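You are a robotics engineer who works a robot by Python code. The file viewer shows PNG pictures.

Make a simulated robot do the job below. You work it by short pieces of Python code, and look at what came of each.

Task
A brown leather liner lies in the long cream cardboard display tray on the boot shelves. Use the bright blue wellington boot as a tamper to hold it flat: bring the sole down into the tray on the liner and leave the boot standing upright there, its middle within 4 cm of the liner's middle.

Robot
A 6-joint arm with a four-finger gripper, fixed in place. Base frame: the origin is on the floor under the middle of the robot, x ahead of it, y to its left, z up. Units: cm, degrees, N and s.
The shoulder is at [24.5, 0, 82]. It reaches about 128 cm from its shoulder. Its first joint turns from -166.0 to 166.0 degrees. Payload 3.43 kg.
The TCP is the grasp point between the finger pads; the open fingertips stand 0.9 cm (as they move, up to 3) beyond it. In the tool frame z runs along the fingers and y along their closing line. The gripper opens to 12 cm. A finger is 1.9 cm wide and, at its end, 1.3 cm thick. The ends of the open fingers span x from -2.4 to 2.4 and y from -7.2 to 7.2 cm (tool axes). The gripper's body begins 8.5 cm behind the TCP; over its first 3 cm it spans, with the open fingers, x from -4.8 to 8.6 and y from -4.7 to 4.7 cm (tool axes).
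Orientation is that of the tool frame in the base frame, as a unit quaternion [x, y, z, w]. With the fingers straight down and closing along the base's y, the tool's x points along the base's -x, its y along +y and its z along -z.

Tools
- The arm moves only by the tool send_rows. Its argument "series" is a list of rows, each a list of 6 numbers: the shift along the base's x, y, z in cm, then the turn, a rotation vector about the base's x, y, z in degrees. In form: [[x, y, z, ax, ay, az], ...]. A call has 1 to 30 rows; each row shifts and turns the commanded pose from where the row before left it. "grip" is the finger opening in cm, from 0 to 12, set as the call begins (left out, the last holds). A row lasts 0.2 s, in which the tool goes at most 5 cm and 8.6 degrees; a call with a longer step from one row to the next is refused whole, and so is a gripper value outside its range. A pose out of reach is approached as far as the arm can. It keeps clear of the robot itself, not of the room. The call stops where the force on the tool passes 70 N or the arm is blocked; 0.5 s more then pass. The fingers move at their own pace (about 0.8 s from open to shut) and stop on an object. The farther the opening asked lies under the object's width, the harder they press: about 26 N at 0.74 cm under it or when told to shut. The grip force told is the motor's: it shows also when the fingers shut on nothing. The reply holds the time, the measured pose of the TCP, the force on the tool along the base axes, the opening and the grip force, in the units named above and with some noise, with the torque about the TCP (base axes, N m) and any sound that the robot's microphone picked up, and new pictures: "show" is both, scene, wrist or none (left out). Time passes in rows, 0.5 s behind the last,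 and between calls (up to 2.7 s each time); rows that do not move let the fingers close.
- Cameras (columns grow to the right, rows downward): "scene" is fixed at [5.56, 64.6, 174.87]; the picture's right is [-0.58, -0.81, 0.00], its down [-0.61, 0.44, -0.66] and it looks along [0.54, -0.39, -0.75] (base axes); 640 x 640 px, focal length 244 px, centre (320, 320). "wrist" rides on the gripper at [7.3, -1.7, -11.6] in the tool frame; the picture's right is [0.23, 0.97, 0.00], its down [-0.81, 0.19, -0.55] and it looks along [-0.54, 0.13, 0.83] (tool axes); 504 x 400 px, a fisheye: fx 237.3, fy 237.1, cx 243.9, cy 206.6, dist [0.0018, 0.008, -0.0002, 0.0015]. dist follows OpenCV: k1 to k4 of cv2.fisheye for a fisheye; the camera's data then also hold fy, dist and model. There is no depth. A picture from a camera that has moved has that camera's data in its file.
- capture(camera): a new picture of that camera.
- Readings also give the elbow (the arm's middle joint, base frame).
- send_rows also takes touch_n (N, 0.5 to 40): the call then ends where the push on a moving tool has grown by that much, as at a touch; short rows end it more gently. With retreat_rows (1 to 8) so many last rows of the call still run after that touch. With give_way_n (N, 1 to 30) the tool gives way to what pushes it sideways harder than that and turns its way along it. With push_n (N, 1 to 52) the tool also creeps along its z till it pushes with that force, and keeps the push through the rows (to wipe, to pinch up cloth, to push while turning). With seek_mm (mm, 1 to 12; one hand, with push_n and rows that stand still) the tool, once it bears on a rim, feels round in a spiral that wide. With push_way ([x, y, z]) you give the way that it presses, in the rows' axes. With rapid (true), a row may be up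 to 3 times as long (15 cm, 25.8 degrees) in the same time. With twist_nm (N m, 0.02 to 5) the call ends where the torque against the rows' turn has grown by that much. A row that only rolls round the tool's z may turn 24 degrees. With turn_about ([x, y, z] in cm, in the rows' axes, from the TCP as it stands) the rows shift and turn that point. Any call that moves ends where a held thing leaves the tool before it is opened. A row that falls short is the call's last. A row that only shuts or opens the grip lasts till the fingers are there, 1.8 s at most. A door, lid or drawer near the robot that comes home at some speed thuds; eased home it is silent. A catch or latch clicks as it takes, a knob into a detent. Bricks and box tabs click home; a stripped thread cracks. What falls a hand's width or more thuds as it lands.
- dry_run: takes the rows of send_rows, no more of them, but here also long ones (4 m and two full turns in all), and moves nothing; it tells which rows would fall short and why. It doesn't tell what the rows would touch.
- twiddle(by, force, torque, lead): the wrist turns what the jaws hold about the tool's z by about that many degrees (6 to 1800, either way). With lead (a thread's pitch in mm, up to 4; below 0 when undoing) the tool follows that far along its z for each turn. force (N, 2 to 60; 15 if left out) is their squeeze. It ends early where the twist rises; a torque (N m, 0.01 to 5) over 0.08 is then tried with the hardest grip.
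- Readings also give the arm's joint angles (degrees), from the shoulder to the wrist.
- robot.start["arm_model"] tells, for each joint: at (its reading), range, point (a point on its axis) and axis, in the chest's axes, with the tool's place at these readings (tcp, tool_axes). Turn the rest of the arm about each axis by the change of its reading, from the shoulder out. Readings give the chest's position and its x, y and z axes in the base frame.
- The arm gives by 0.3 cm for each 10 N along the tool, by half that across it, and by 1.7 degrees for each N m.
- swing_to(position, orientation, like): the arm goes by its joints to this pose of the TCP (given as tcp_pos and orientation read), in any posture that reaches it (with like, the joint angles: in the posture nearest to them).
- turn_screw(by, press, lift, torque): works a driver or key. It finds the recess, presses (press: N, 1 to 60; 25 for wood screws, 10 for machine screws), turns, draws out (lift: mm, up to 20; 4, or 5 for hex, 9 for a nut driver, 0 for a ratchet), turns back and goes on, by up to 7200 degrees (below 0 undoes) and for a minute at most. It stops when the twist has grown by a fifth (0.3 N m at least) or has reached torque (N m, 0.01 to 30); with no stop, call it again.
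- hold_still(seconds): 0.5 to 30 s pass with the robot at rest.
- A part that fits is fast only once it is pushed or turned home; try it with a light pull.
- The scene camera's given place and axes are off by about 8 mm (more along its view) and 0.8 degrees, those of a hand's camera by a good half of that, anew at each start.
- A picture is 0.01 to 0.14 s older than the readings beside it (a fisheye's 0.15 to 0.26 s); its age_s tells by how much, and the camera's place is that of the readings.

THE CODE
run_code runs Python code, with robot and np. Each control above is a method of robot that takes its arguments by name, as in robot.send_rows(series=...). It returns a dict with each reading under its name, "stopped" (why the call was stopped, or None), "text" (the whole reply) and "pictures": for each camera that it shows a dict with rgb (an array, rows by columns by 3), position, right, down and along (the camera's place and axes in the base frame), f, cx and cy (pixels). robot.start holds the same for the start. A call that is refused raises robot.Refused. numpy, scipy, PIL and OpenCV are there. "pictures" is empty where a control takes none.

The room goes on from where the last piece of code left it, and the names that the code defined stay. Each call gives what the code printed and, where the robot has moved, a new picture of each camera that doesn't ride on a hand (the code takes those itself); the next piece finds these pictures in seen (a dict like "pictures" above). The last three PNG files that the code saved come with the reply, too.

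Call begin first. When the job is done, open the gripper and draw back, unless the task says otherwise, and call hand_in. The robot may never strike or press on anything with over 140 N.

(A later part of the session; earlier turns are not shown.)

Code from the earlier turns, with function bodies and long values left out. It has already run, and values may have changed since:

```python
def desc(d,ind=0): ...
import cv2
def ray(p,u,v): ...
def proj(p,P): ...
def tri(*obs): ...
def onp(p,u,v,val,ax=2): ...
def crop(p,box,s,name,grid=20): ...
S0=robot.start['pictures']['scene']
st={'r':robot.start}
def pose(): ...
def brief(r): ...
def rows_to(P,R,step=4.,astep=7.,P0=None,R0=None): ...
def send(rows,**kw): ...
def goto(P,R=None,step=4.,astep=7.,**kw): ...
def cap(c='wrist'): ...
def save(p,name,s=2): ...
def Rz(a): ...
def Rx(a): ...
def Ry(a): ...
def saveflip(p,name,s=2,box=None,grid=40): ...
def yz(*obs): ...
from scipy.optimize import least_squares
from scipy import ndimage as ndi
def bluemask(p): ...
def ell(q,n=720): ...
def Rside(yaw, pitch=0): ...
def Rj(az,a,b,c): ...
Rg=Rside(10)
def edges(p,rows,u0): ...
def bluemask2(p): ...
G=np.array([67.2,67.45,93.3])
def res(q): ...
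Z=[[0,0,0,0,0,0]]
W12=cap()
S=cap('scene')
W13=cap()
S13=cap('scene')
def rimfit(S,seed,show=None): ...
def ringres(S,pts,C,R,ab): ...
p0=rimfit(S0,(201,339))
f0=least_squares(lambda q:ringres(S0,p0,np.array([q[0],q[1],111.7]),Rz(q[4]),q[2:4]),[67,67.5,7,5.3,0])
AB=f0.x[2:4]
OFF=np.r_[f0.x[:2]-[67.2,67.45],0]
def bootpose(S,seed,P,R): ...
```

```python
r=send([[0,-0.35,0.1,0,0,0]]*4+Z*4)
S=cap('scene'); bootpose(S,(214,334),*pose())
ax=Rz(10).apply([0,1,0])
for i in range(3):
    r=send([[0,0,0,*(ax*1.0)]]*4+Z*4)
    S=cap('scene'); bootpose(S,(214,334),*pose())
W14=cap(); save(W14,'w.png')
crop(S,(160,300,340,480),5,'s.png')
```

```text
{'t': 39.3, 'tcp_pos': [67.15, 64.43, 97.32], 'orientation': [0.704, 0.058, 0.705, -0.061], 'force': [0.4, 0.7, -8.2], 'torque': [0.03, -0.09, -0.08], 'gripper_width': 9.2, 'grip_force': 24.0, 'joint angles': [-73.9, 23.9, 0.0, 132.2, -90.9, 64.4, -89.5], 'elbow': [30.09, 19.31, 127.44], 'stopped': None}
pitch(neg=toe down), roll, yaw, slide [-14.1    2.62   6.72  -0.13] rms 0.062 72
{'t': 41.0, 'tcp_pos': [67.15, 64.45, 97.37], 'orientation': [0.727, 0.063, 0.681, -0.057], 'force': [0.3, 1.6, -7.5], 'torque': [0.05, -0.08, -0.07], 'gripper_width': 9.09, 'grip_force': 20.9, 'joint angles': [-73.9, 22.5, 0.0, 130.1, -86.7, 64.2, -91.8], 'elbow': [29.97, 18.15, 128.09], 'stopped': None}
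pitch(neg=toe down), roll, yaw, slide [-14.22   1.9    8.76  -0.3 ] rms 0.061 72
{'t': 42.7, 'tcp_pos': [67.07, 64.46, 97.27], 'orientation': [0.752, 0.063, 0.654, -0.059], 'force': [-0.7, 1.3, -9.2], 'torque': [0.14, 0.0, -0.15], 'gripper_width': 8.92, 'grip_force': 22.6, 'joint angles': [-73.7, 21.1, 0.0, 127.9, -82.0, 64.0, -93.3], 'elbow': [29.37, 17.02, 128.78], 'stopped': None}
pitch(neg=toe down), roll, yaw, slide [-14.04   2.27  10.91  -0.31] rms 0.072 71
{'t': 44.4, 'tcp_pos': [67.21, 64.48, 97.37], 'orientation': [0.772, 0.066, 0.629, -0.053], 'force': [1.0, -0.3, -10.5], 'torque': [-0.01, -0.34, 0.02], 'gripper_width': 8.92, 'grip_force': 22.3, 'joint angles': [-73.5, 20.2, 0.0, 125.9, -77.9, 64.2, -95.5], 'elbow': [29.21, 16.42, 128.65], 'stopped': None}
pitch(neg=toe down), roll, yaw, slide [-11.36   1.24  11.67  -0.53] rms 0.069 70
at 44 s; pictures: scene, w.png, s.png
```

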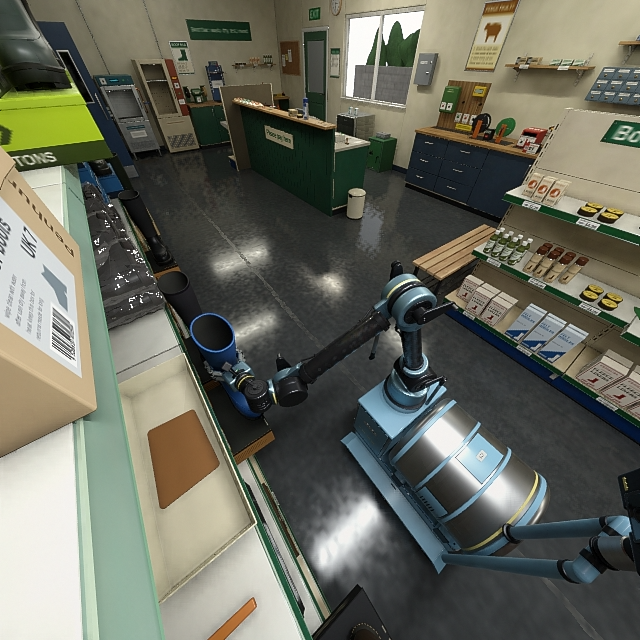

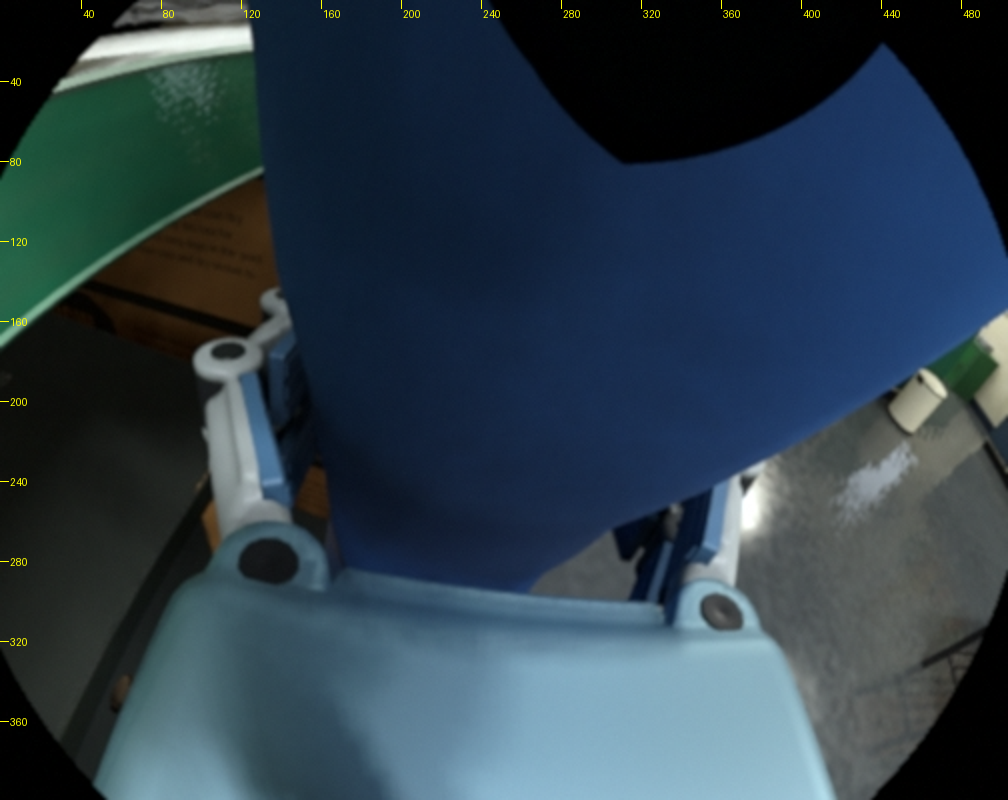

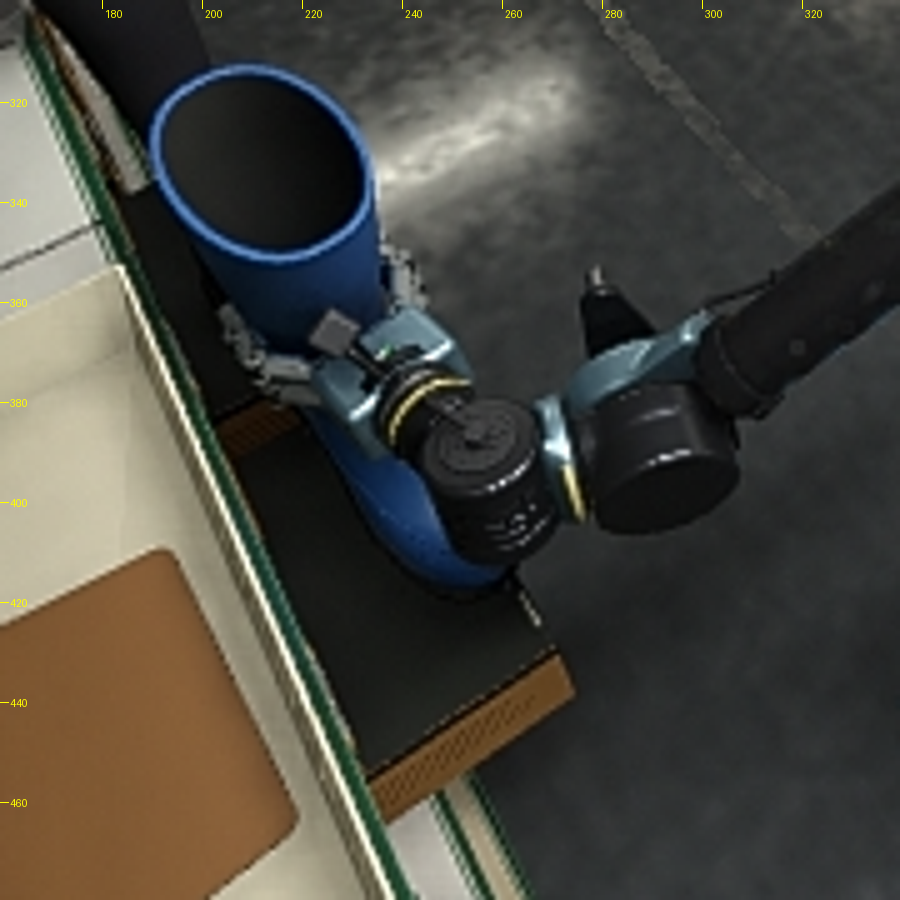

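```python
for i in range(3):
    r=send([[0,0.1,0,*(ax*0.95)]]*4+Z*4)
    S=cap('scene'); bootpose(S,(208,330),*pose())
W15=cap(); save(W15,'w.png')
crop(S,(160,290,340,470),5,'s.png')
```

```text
{'t': 46.1, 'tcp_pos': [67.17, 64.8, 97.36], 'orientation': [0.793, 0.068, 0.603, -0.051], 'force': [0.3, 0.1, -9.4], 'torque': [0.01, -0.37, 0.01], 'gripper_width': 8.91, 'grip_force': 21.2, 'joint angles': [-73.3, 19.6, 0.0, 123.6, -73.6, 64.5, -97.3], 'elbow': [29.41, 15.92, 128.88], 'stopped': None}
pitch(neg=toe down), roll, yaw, slide [-9.14  0.48 11.72 -0.45] rms 0.061 69
{'t': 47.8, 'tcp_pos': [67.21, 65.26, 97.49], 'orientation': [0.812, 0.07, 0.577, -0.049], 'force': [0.9, 0.2, -9.9], 'torque': [0.02, -0.45, 0.01], 'gripper_width': 8.91, 'grip_force': 21.5, 'joint angles': [-73.1, 19.3, 0.0, 121.5, -69.5, 64.8, -99.3], 'elbow': [29.14, 15.54, 129.29], 'stopped': None}
pitch(neg=toe down), roll, yaw, slide [-5.97  0.32 11.9  -0.55] rms 0.074 68
{'t': 49.5, 'tcp_pos': [67.24, 65.8, 97.34], 'orientation': [0.831, 0.07, 0.55, -0.048], 'force': [0.4, 0.2, -9.8], 'torque': [0.04, -0.46, 0.0], 'gripper_width': 8.91, 'grip_force': 21.8, 'joint angles': [-72.7, 19.0, 0.0, 119.4, -65.3, 65.0, -101.0], 'elbow': [29.36, 15.53, 129.2], 'stopped': None}
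pitch(neg=toe down), roll, yaw, slide [-3.02  0.72 11.37 -0.43] rms 0.06 66
at 50 s; pictures: scene, w.png, s.png
```

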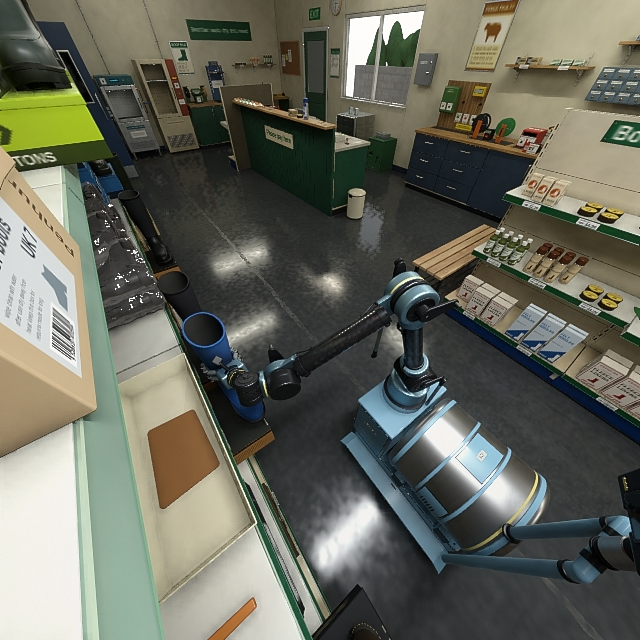

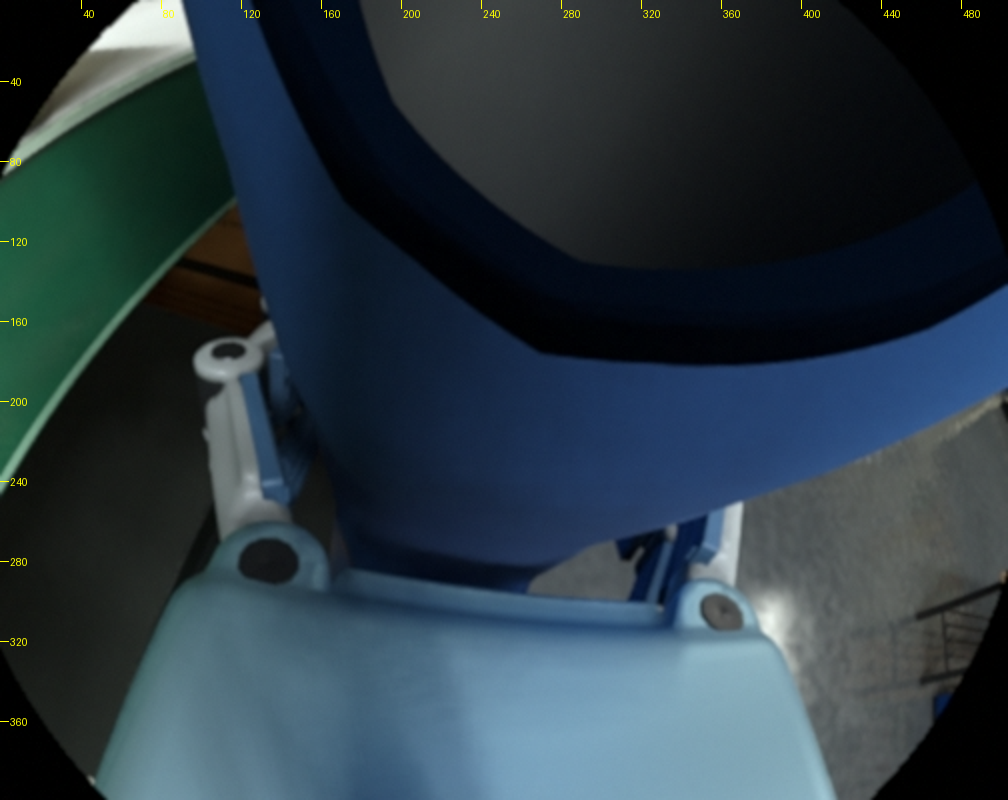

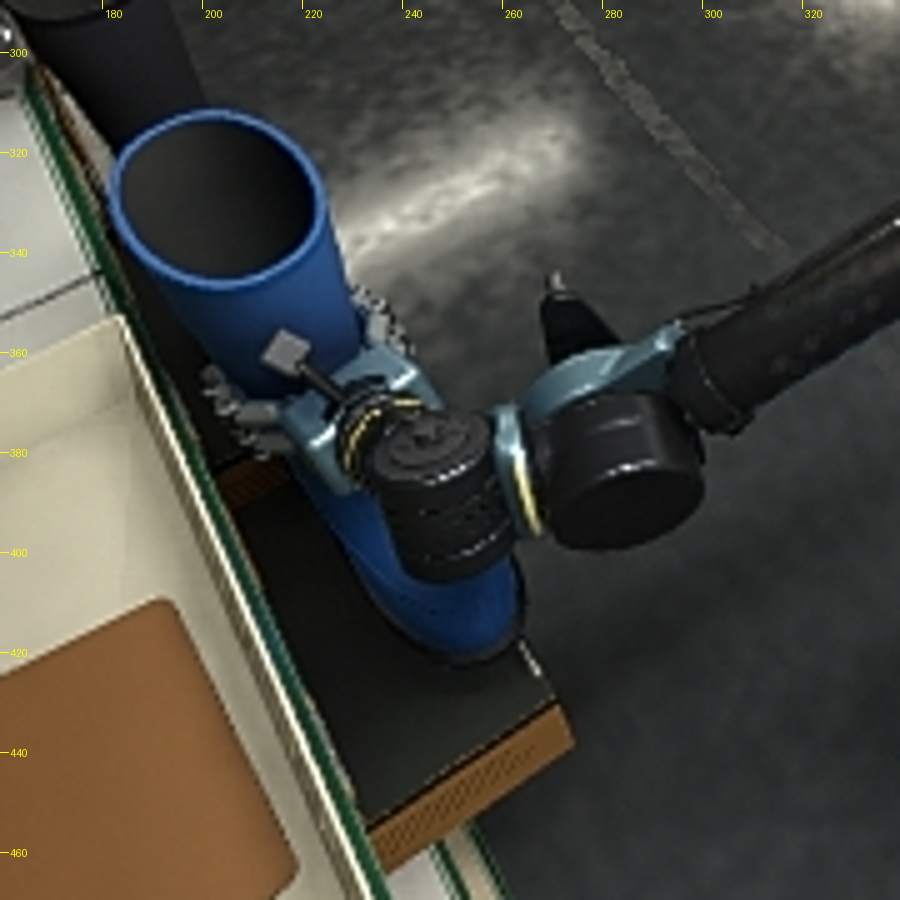

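```python
r=goto([67.2,65.8,95.2],Rside(10,26.5),step=0.5,astep=1)
r=goto([67.2,67.0,94.9],Rside(4,26.5),step=0.4,astep=1.2,touch_n=4)
S=cap('scene'); bootpose(S,(202,336),*pose())
crop(S,(160,290,340,470),5,'s.png')
```

```text
{'t': 50.9, 'tcp_pos': [67.18, 65.68, 95.16], 'orientation': [0.848, 0.077, 0.523, -0.045], 'force': [-0.1, 0.4, -10.3], 'torque': [0.02, -0.47, 0.0], 'gripper_width': 8.91, 'grip_force': 21.5, 'joint angles': [-72.2, 19.7, 0.0, 120.2, -61.2, 65.2, -103.3], 'elbow': [29.83, 16.26, 128.61], 'stopped': None}
{'t': 52.6, 'tcp_pos': [67.08, 67.0, 95.06], 'orientation': [0.85, 0.031, 0.526, -0.016], 'force': [-0.3, 0.3, -10.5], 'torque': [-0.02, -0.45, 0.0], 'gripper_width': 8.91, 'grip_force': 21.5, 'joint angles': [-73.4, 23.2, 0.0, 118.8, -62.8, 71.6, -99.6], 'elbow': [30.15, 18.65, 127.88], 'stopped': None}
pitch(neg=toe down), roll, yaw, slide [-0.43  0.12  2.9  62.12] rms 0.874 1711
at 53 s; pictures: scene, s.png
```

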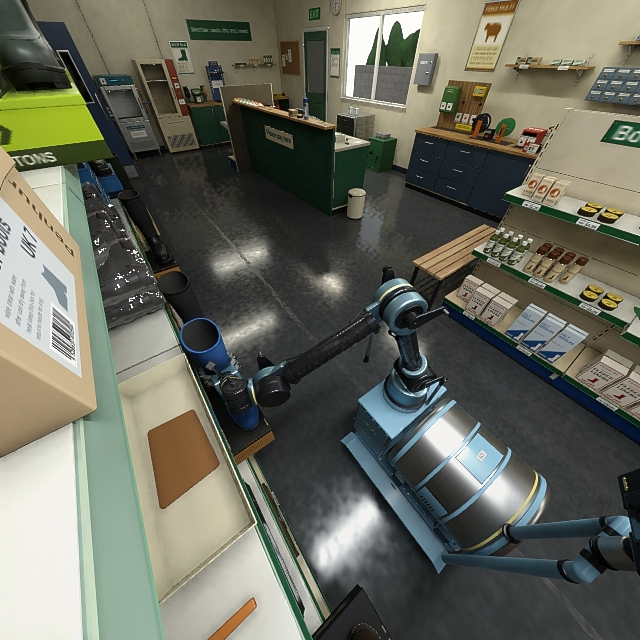

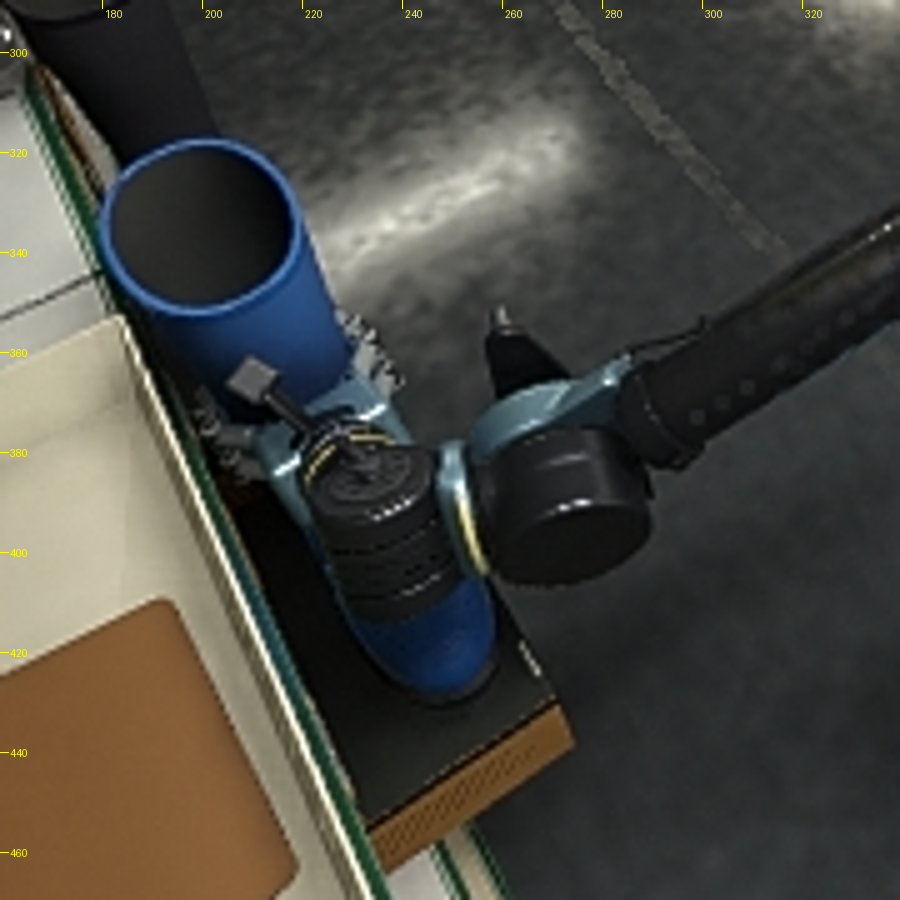

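```python
def rimfit(S,seed):
    a=S['rgb'].astype(float); bl=a[...,2]-a[...,0]
    c=np.array(seed,float)
    for it in range(2):
        pts=[]
        for t in np.linspace(0,2*np.pi,60,endpoint=False):
            rr=np.arange(0,70,0.1); xs=c[0]+rr*np.cos(t); ys=c[1]+rr*np.sin(t)
            v=ndi.map_coordinates(bl,[ys,xs],order=1); i=np.argmax(v>38)
            if i>0: pts.append((xs[i],ys[i]))
        pts=np.array(pts); d=np.linalg.norm(pts-c,axis=1); pts=pts[d<1.45*np.median(d)]
        c=pts.mean(0)
    return pts
p0=rimfit(S0,(201,339))
f0=least_squares(lambda q:ringres(S0,p0,np.array([q[0],q[1],111.7]),Rz(q[4]),q[2:4]),[67,67.5,7,5.3,0]);print(f0.x.round(2),f0.fun.std())
AB=f0.x[2:4]; OFF=np.r_[f0.x[:2]-[67.2,67.45],0]
bootpose(S,(200,335),*pose())
r=send([[0,0,-0.2,0,0,0]]*14,touch_n=9)
r=send(Z*4)
S=cap('scene'); bootpose(S,(200,337),*pose())
crop(S,(160,290,340,470),5,'s.png')
```

```text
[67.34 67.94  7.19  5.06  0.87] 0.057210263997254596
pitch(neg=toe down), roll, yaw, slide [-0.39 -0.6   6.93 -0.31] rms 0.066 60
{'t': 54.9, 'tcp_pos': [67.25, 67.1, 93.77], 'orientation': [0.851, 0.032, 0.523, -0.017], 'force': [0.3, 0.1, -7.5], 'torque': [-0.04, -0.36, 0.0], 'gripper_width': 8.91, 'grip_force': 21.6, 'joint angles': [-73.3, 23.9, 0.0, 120.2, -62.4, 71.5, -99.8], 'elbow': [30.48, 19.51, 127.37], 'stopped': "stopped in row 9: the force on the tool changed by as much as was asked; the commanded pose now lies on the row's line, as far along as the tool got"}
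{'t': 55.7, 'tcp_pos': [67.24, 67.15, 93.81], 'orientation': [0.851, 0.03, 0.525, -0.018], 'force': [-0.1, 0.7, -10.4], 'torque': [-0.01, -0.44, 0.0], 'gripper_width': 8.91, 'grip_force': 21.4, 'joint angles': [-73.3, 23.9, 0.0, 120.2, -62.5, 71.4, -99.5], 'elbow': [30.48, 19.51, 127.37], 'stopped': None}
pitch(neg=toe down), roll, yaw, slide [-0.35 -0.12  6.18 -0.34] rms 0.063 60
at 56 s; pictures: scene, s.png
```

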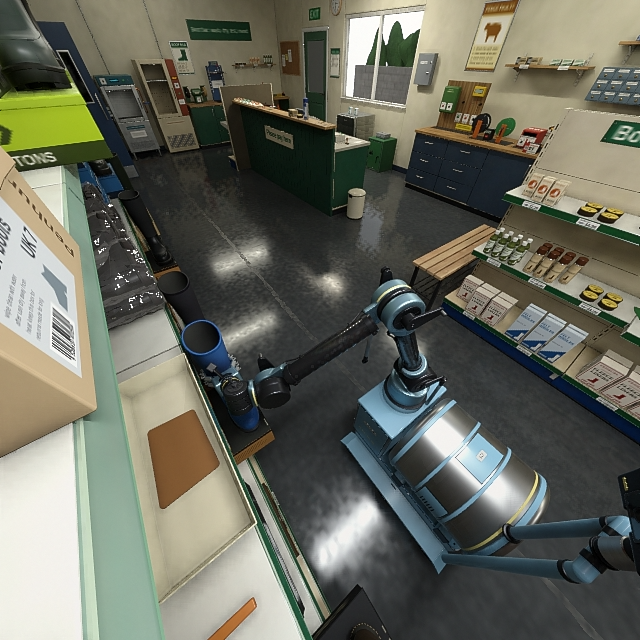

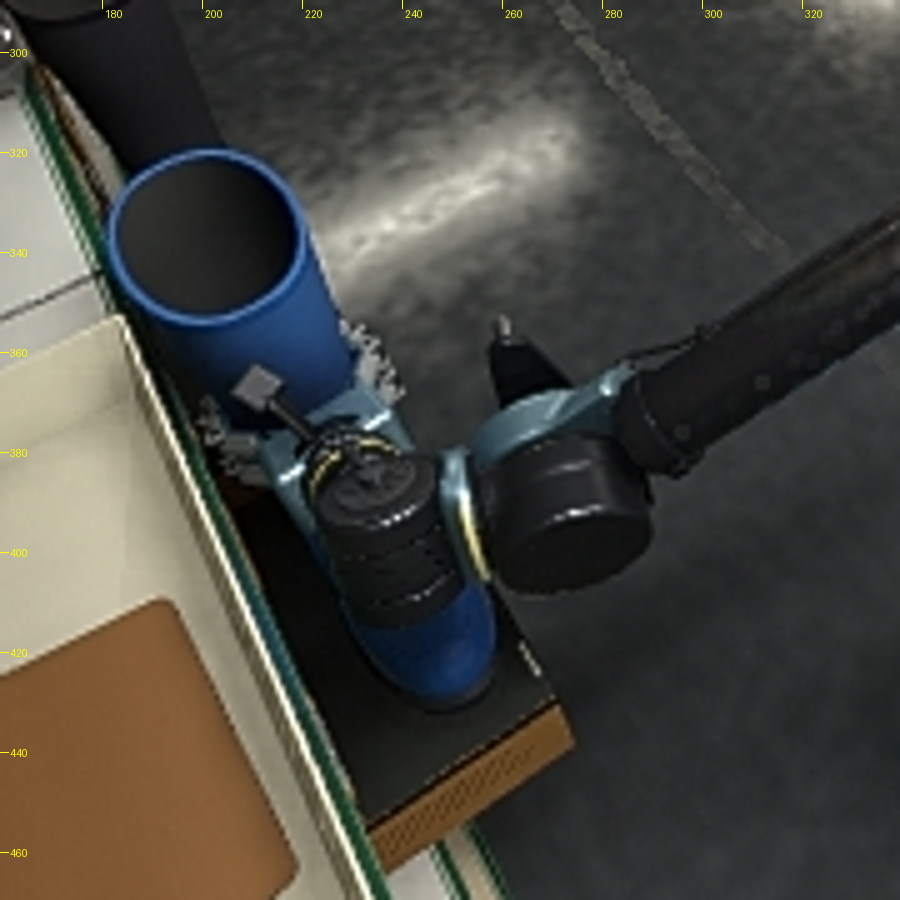

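```python
for i in range(6):
    r=send([[0,0,-0.12,0,0,0]]+Z*3)
    if r['force'][2]>-2.5: break
if r['force'][2]>-2.5:
    r=send(Z*4,grip=9.6)
    r=send(Z*4,grip=11.2)
S=cap('scene'); bootpose(S,(200,337),*pose())
crop(S,(160,290,340,470),5,'s.png')
save(cap(),'w.png')
```

```text
{'t': 56.6, 'tcp_pos': [67.26, 67.18, 93.81], 'orientation': [0.851, 0.03, 0.524, -0.018], 'force': [4.2, 1.6, -3.4], 'torque': [-0.05, -0.21, 0.0], 'gripper_width': 8.91, 'grip_force': 21.7, 'joint angles': [-73.3, 23.9, 0.0, 120.2, -62.4, 71.5, -99.5], 'elbow': [30.35, 19.25, 127.57], 'stopped': None}
{'t': 57.5, 'tcp_pos': [67.24, 67.19, 93.78], 'orientation': [0.852, 0.03, 0.523, -0.017], 'force': [3.8, 2.5, 1.2], 'torque': [-0.11, -0.14, -0.03], 'gripper_width': 8.91, 'grip_force': 22.0, 'joint angles': [-73.3, 23.9, 0.0, 120.2, -62.3, 71.5, -99.6], 'elbow': [30.14, 19.5, 127.44], 'stopped': None}
{'t': 60.0, 'tcp_pos': [67.3, 67.18, 93.84], 'orientation': [0.851, 0.031, 0.523, -0.017], 'force': [-0.2, 0.6, -0.5], 'torque': [-0.02, -0.02, 0.02], 'gripper_width': 9.61, 'grip_force': 0.3, 'joint angles': [-73.3, 23.9, 0.0, 120.1, -62.4, 71.5, -99.7], 'elbow': [30.14, 19.5, 127.44], 'stopped': None}
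{'t': 61.2, 'tcp_pos': [67.27, 67.15, 93.85], 'orientation': [0.851, 0.031, 0.523, -0.017], 'force': [0.3, -0.4, 0.4], 'torque': [-0.02, 0.0, 0.01], 'gripper_width': 11.19, 'grip_force': 0.0, 'joint angles': [-73.3, 23.9, 0.0, 120.1, -62.3, 71.5, -99.7], 'elbow': [30.38, 19.46, 127.34], 'stopped': None}
pitch(neg=toe down), roll, yaw, slide [-0.19 -2.48  7.29 -0.35] rms 0.066 60
at 61 s; pictures: scene, s.png, w.png
```

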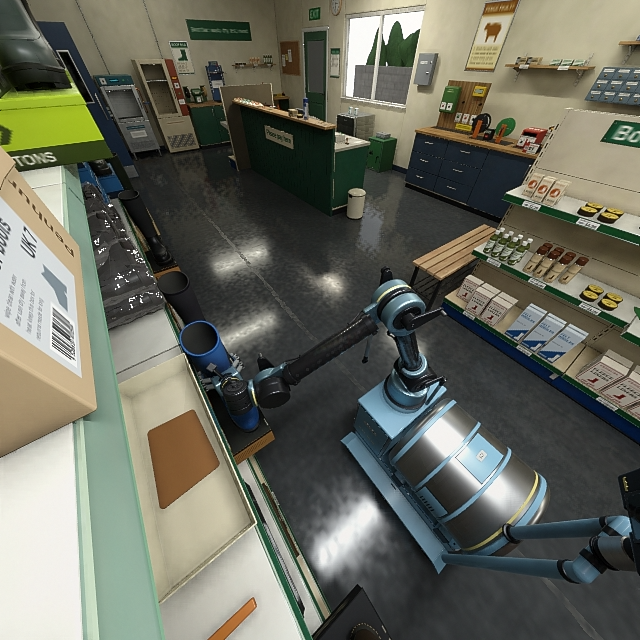

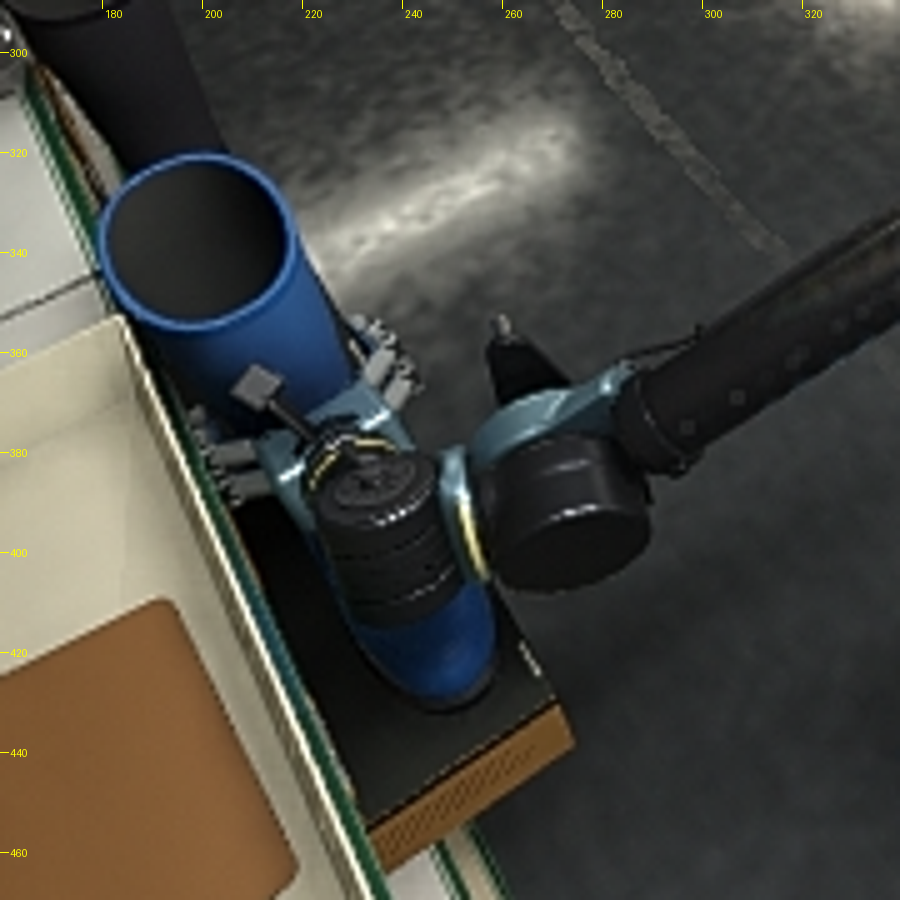

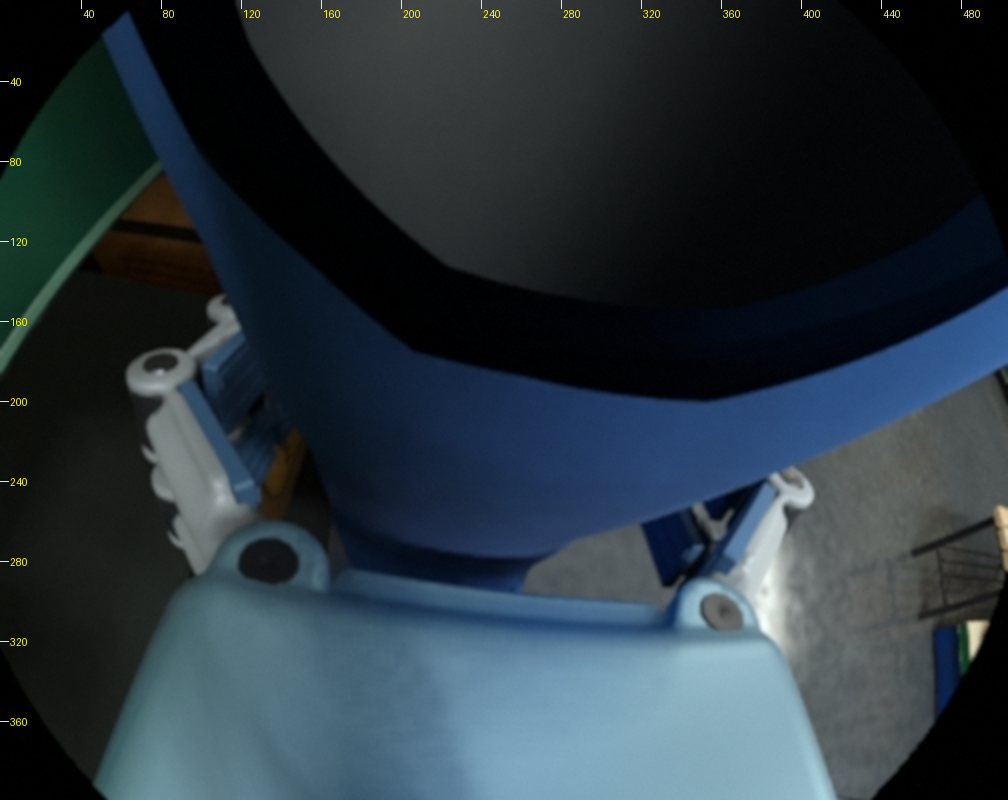

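```python
Rg2=Rside(6,12)
r=goto([67.1,67.55,93.5],Rg2,step=0.3,astep=1.5,touch_n=3)
Wa=cap(); save(Wa,'w.png')
a6=Rz(6).apply([1,0,0])
for i in range(14):
    r=robot.send_rows(series=[[*(a6*0.15),0,0,0]]+Z*3); st['r']=r
    print(r['tcp_pos'],r['force'],r['torque'])
    if r['force'][0]<-1.5: break
S=cap('scene'); bootpose(S,(200,337),*pose())
crop(S,(160,290,340,470),5,'s.png')
save(cap(),'w2.png')
```

```text
{'t': 63.7, 'tcp_pos': [66.87, 67.36, 93.11], 'orientation': [0.773, 0.041, 0.632, -0.035], 'force': [-0.7, 0.3, 0.7], 'torque': [0.01, 0.02, 0.02], 'gripper_width': 11.19, 'grip_force': 0.0, 'joint angles': [-75.0, 27.1, 0.0, 129.0, -78.6, 69.2, -94.0], 'elbow': [30.29, 21.87, 126.19], 'stopped': None}
[67.09, 67.49, 93.16] [0.7, 1.5, -0.1] [-0.01, -0.01, 0.02]
[67.19, 67.4, 93.15] [-0.5, 0.8, 0.4] [0.01, 0.0, 0.01]
[67.33, 67.4, 93.21] [0.1, -0.6, 0.0] [-0.02, 0.0, 0.01]
[67.41, 67.48, 93.16] [-0.4, -0.1, 0.4] [-0.02, 0.0, -0.03]
[67.62, 67.48, 93.23] [-0.2, 0.6, -0.4] [0.01, -0.01, -0.02]
[67.68, 67.54, 93.18] [-0.7, -0.6, 0.0] [0.0, -0.03, 0.01]
[67.91, 67.51, 93.15] [0.3, -0.4, -0.7] [-0.02, -0.02, -0.03]
[68.1, 67.66, 93.17] [0.4, 0.4, 0.1] [0.01, 0.01, -0.02]
[68.4, 67.53, 93.16] [-0.2, 0.1, 0.2] [0.02, -0.03, 0.01]
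[68.37, 67.71, 93.02] [-0.4, -0.2, -0.1] [0.01, 0.01, -0.03]
[68.63, 67.53, 93.1] [-0.3, -0.8, 1.0] [-0.01, -0.02, -0.01]
[68.7, 67.6, 93.08] [-1.1, 1.1, 0.3] [-0.03, 0.0, 0.01]
[68.72, 67.65, 93.08] [0.0, -0.1, 0.4] [0.0, -0.01, -0.02]
[68.89, 67.66, 93.19] [-0.8, -0.8, -0.9] [0.02, -0.01, -0.02]
pitch(neg=toe down), roll, yaw, slide [-1.51 -1.05  5.84 -0.7 ] rms 0.1 60
at 76 s; pictures: scene, w.png, s.png, w2.png
```

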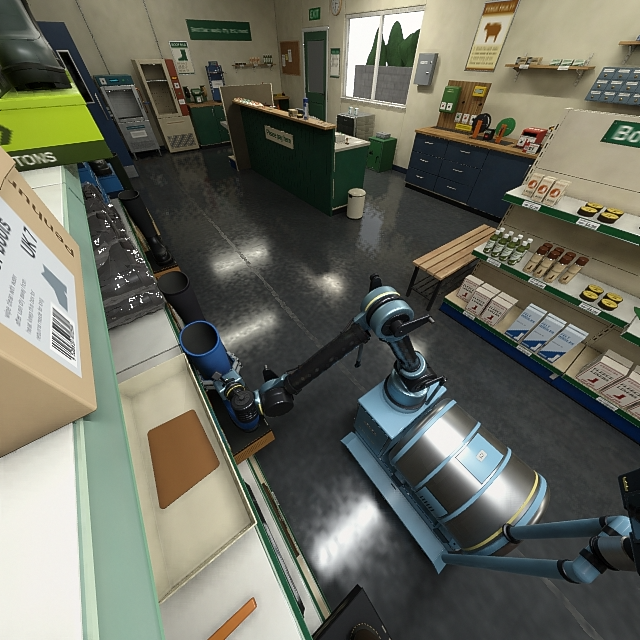

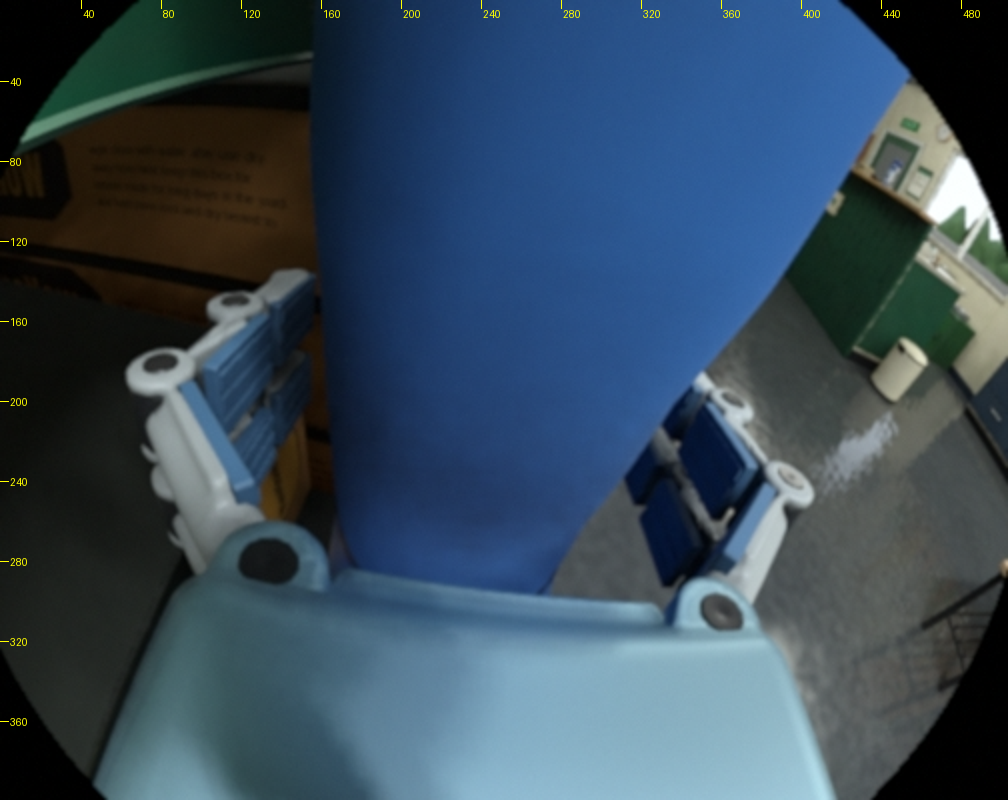

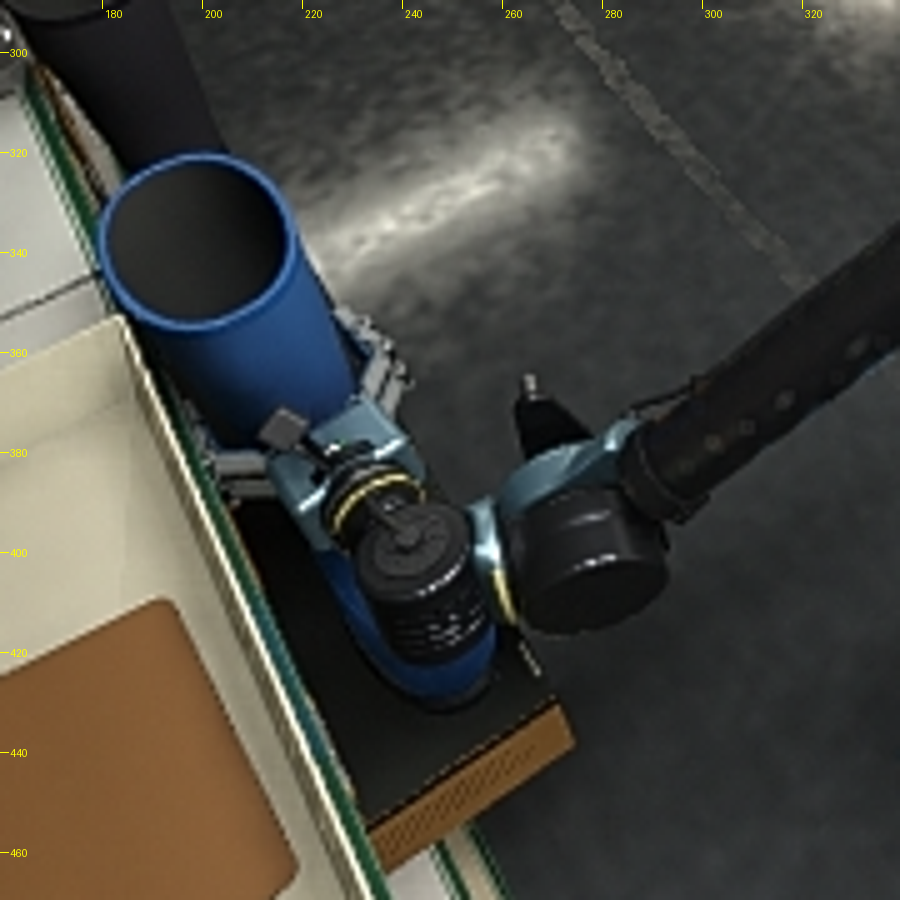

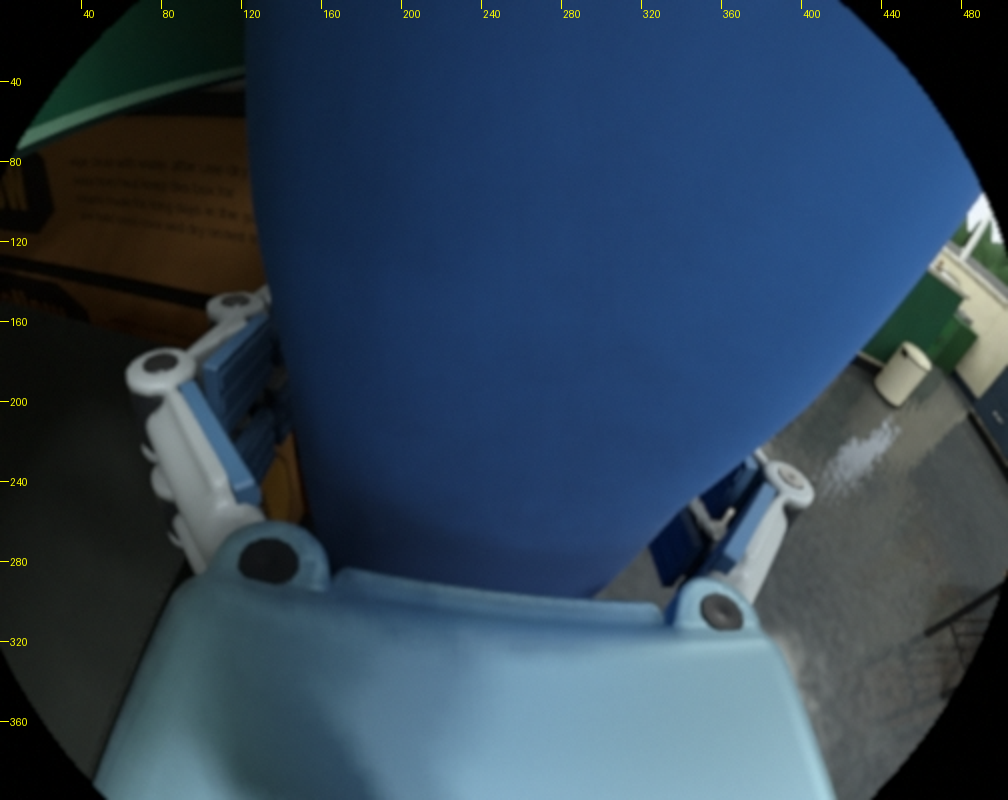

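```python
for i in range(6):
    r=robot.send_rows(series=[[*(a6*0.12),0,0,0]]+Z*5); st['r']=r
    print(r['tcp_pos'],r['force'],r['torque'])
    if r['force'][0]<-1.5: break
S=cap('scene'); print(rimfit(S,(200,337)).mean(0))
save(cap(),'w2.png')
```

```text
[69.1, 67.62, 93.29] [0.7, -0.1, -0.4] [0.0, 0.03, 0.03]
[69.13, 67.65, 93.32] [-3.0, -2.7, 0.6] [0.06, -0.13, 0.0]
[198.98402969 337.5553688 ]
at 79 s; pictures: scene, w2.png
```

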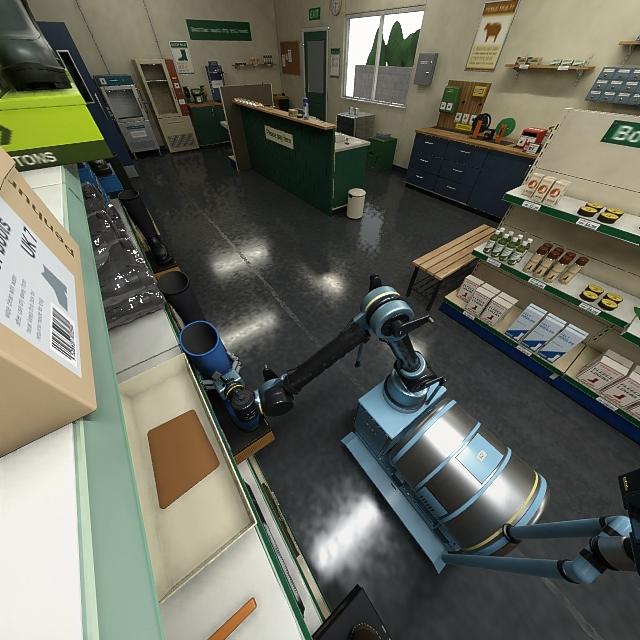

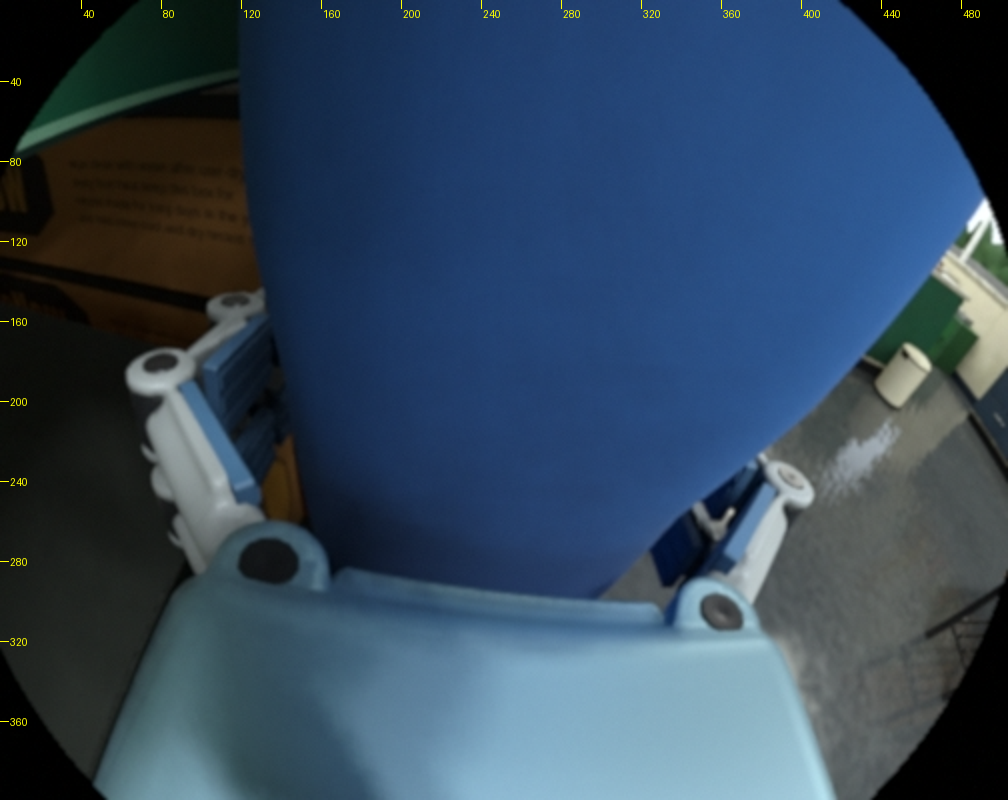

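```python
r=send(Z*3,grip=9.8)
r=send(Z*5,grip=0)
Pg,Rgr=pose()
# rim centre in the tool frame as gripped
S=cap('scene')
def rimpose(S,seed,z0=None,Rb=None,C0=None):
    pts=rimfit(S,seed)
    f=least_squares(lambda q:ringres(S,pts,np.array([q[0],q[1],z0]),Rz(q[2]),AB),[C0[0],C0[1],0])
    return np.array([f.x[0],f.x[1],z0])-OFF,f.x[2],f.fun.std()
C,yw,e=rimpose(S,(200,337),111.7,C0=[67,68]); print('rim',C.round(2),yw,e)
r=send([[0,-0.15,0.3,0,0,0]]*3+[[0,-0.3,0.3,0,0,0]]*5+Z*5)
piv_t=Rgr.inv().apply(np.array([C[0],C[1],95.0])-Pg); print(piv_t)
def bootpose(S,seed,P,R):
    pts=rimfit(S,seed); piv=P+R.apply(piv_t)
    def rr(q):
        Rb=Rz(q[2])*Rx(q[1])*Ry(q[0])
        return np.r_[ringres(S,pts,piv+Rb.apply([0,0,16.7+q[3]])+OFF,Rb,AB),q[3]*0.5]
    f=least_squares(rr,[0,0,0,0]); print('pitch(neg=toe down), roll, yaw, slide',f.x.round(2),'rms',f.fun.std().round(3),len(pts))
    return f.x
S=cap('scene'); bootpose(S,(204,332),*pose())
crop(S,(160,290,340,470),5,'s.png')
save(cap(),'w2.png')
```

```text
{'t': 80.4, 'tcp_pos': [69.13, 67.62, 93.28], 'orientation': [0.773, 0.04, 0.632, -0.035], 'force': [-3.9, -1.0, 2.6], 'torque': [-0.02, -0.01, -0.04], 'gripper_width': 9.79, 'grip_force': 0.1, 'joint angles': [-73.2, 27.9, 0.0, 128.3, -78.4, 67.5, -94.4], 'elbow': [31.28, 22.39, 126.04], 'stopped': None}
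{'t': 81.8, 'tcp_pos': [69.2, 67.6, 93.21], 'orientation': [0.773, 0.039, 0.633, -0.033], 'force': [-2.0, -3.6, 3.6], 'torque': [-0.05, 0.03, 0.05], 'gripper_width': 8.93, 'grip_force': 24.8, 'joint angles': [-73.2, 28.0, 0.0, 128.3, -78.5, 67.6, -94.4], 'elbow': [31.48, 22.42, 125.76], 'stopped': None}
rim [ 68.08  68.06 111.7 ] 5.7440759077104175 0.07668078583147686
{'t': 84.5, 'tcp_pos': [69.24, 65.81, 95.73], 'orientation': [0.773, 0.04, 0.632, -0.035], 'force': [0.1, 0.8, -10.3], 'torque': [0.07, -0.67, -0.01], 'gripper_width': 8.93, 'grip_force': 25.1, 'joint angles': [-72.7, 24.4, 0.0, 126.3, -78.3, 67.0, -94.4], 'elbow': [30.55, 19.62, 127.29], 'stopped': None}
[ 1.54371258 -0.57148581 -1.39839493]
pitch(neg=toe down), roll, yaw, slide [ 0.46  0.8   4.73 -0.04] rms 0.056 60
at 85 s; pictures: scene, s.png, w2.png
```

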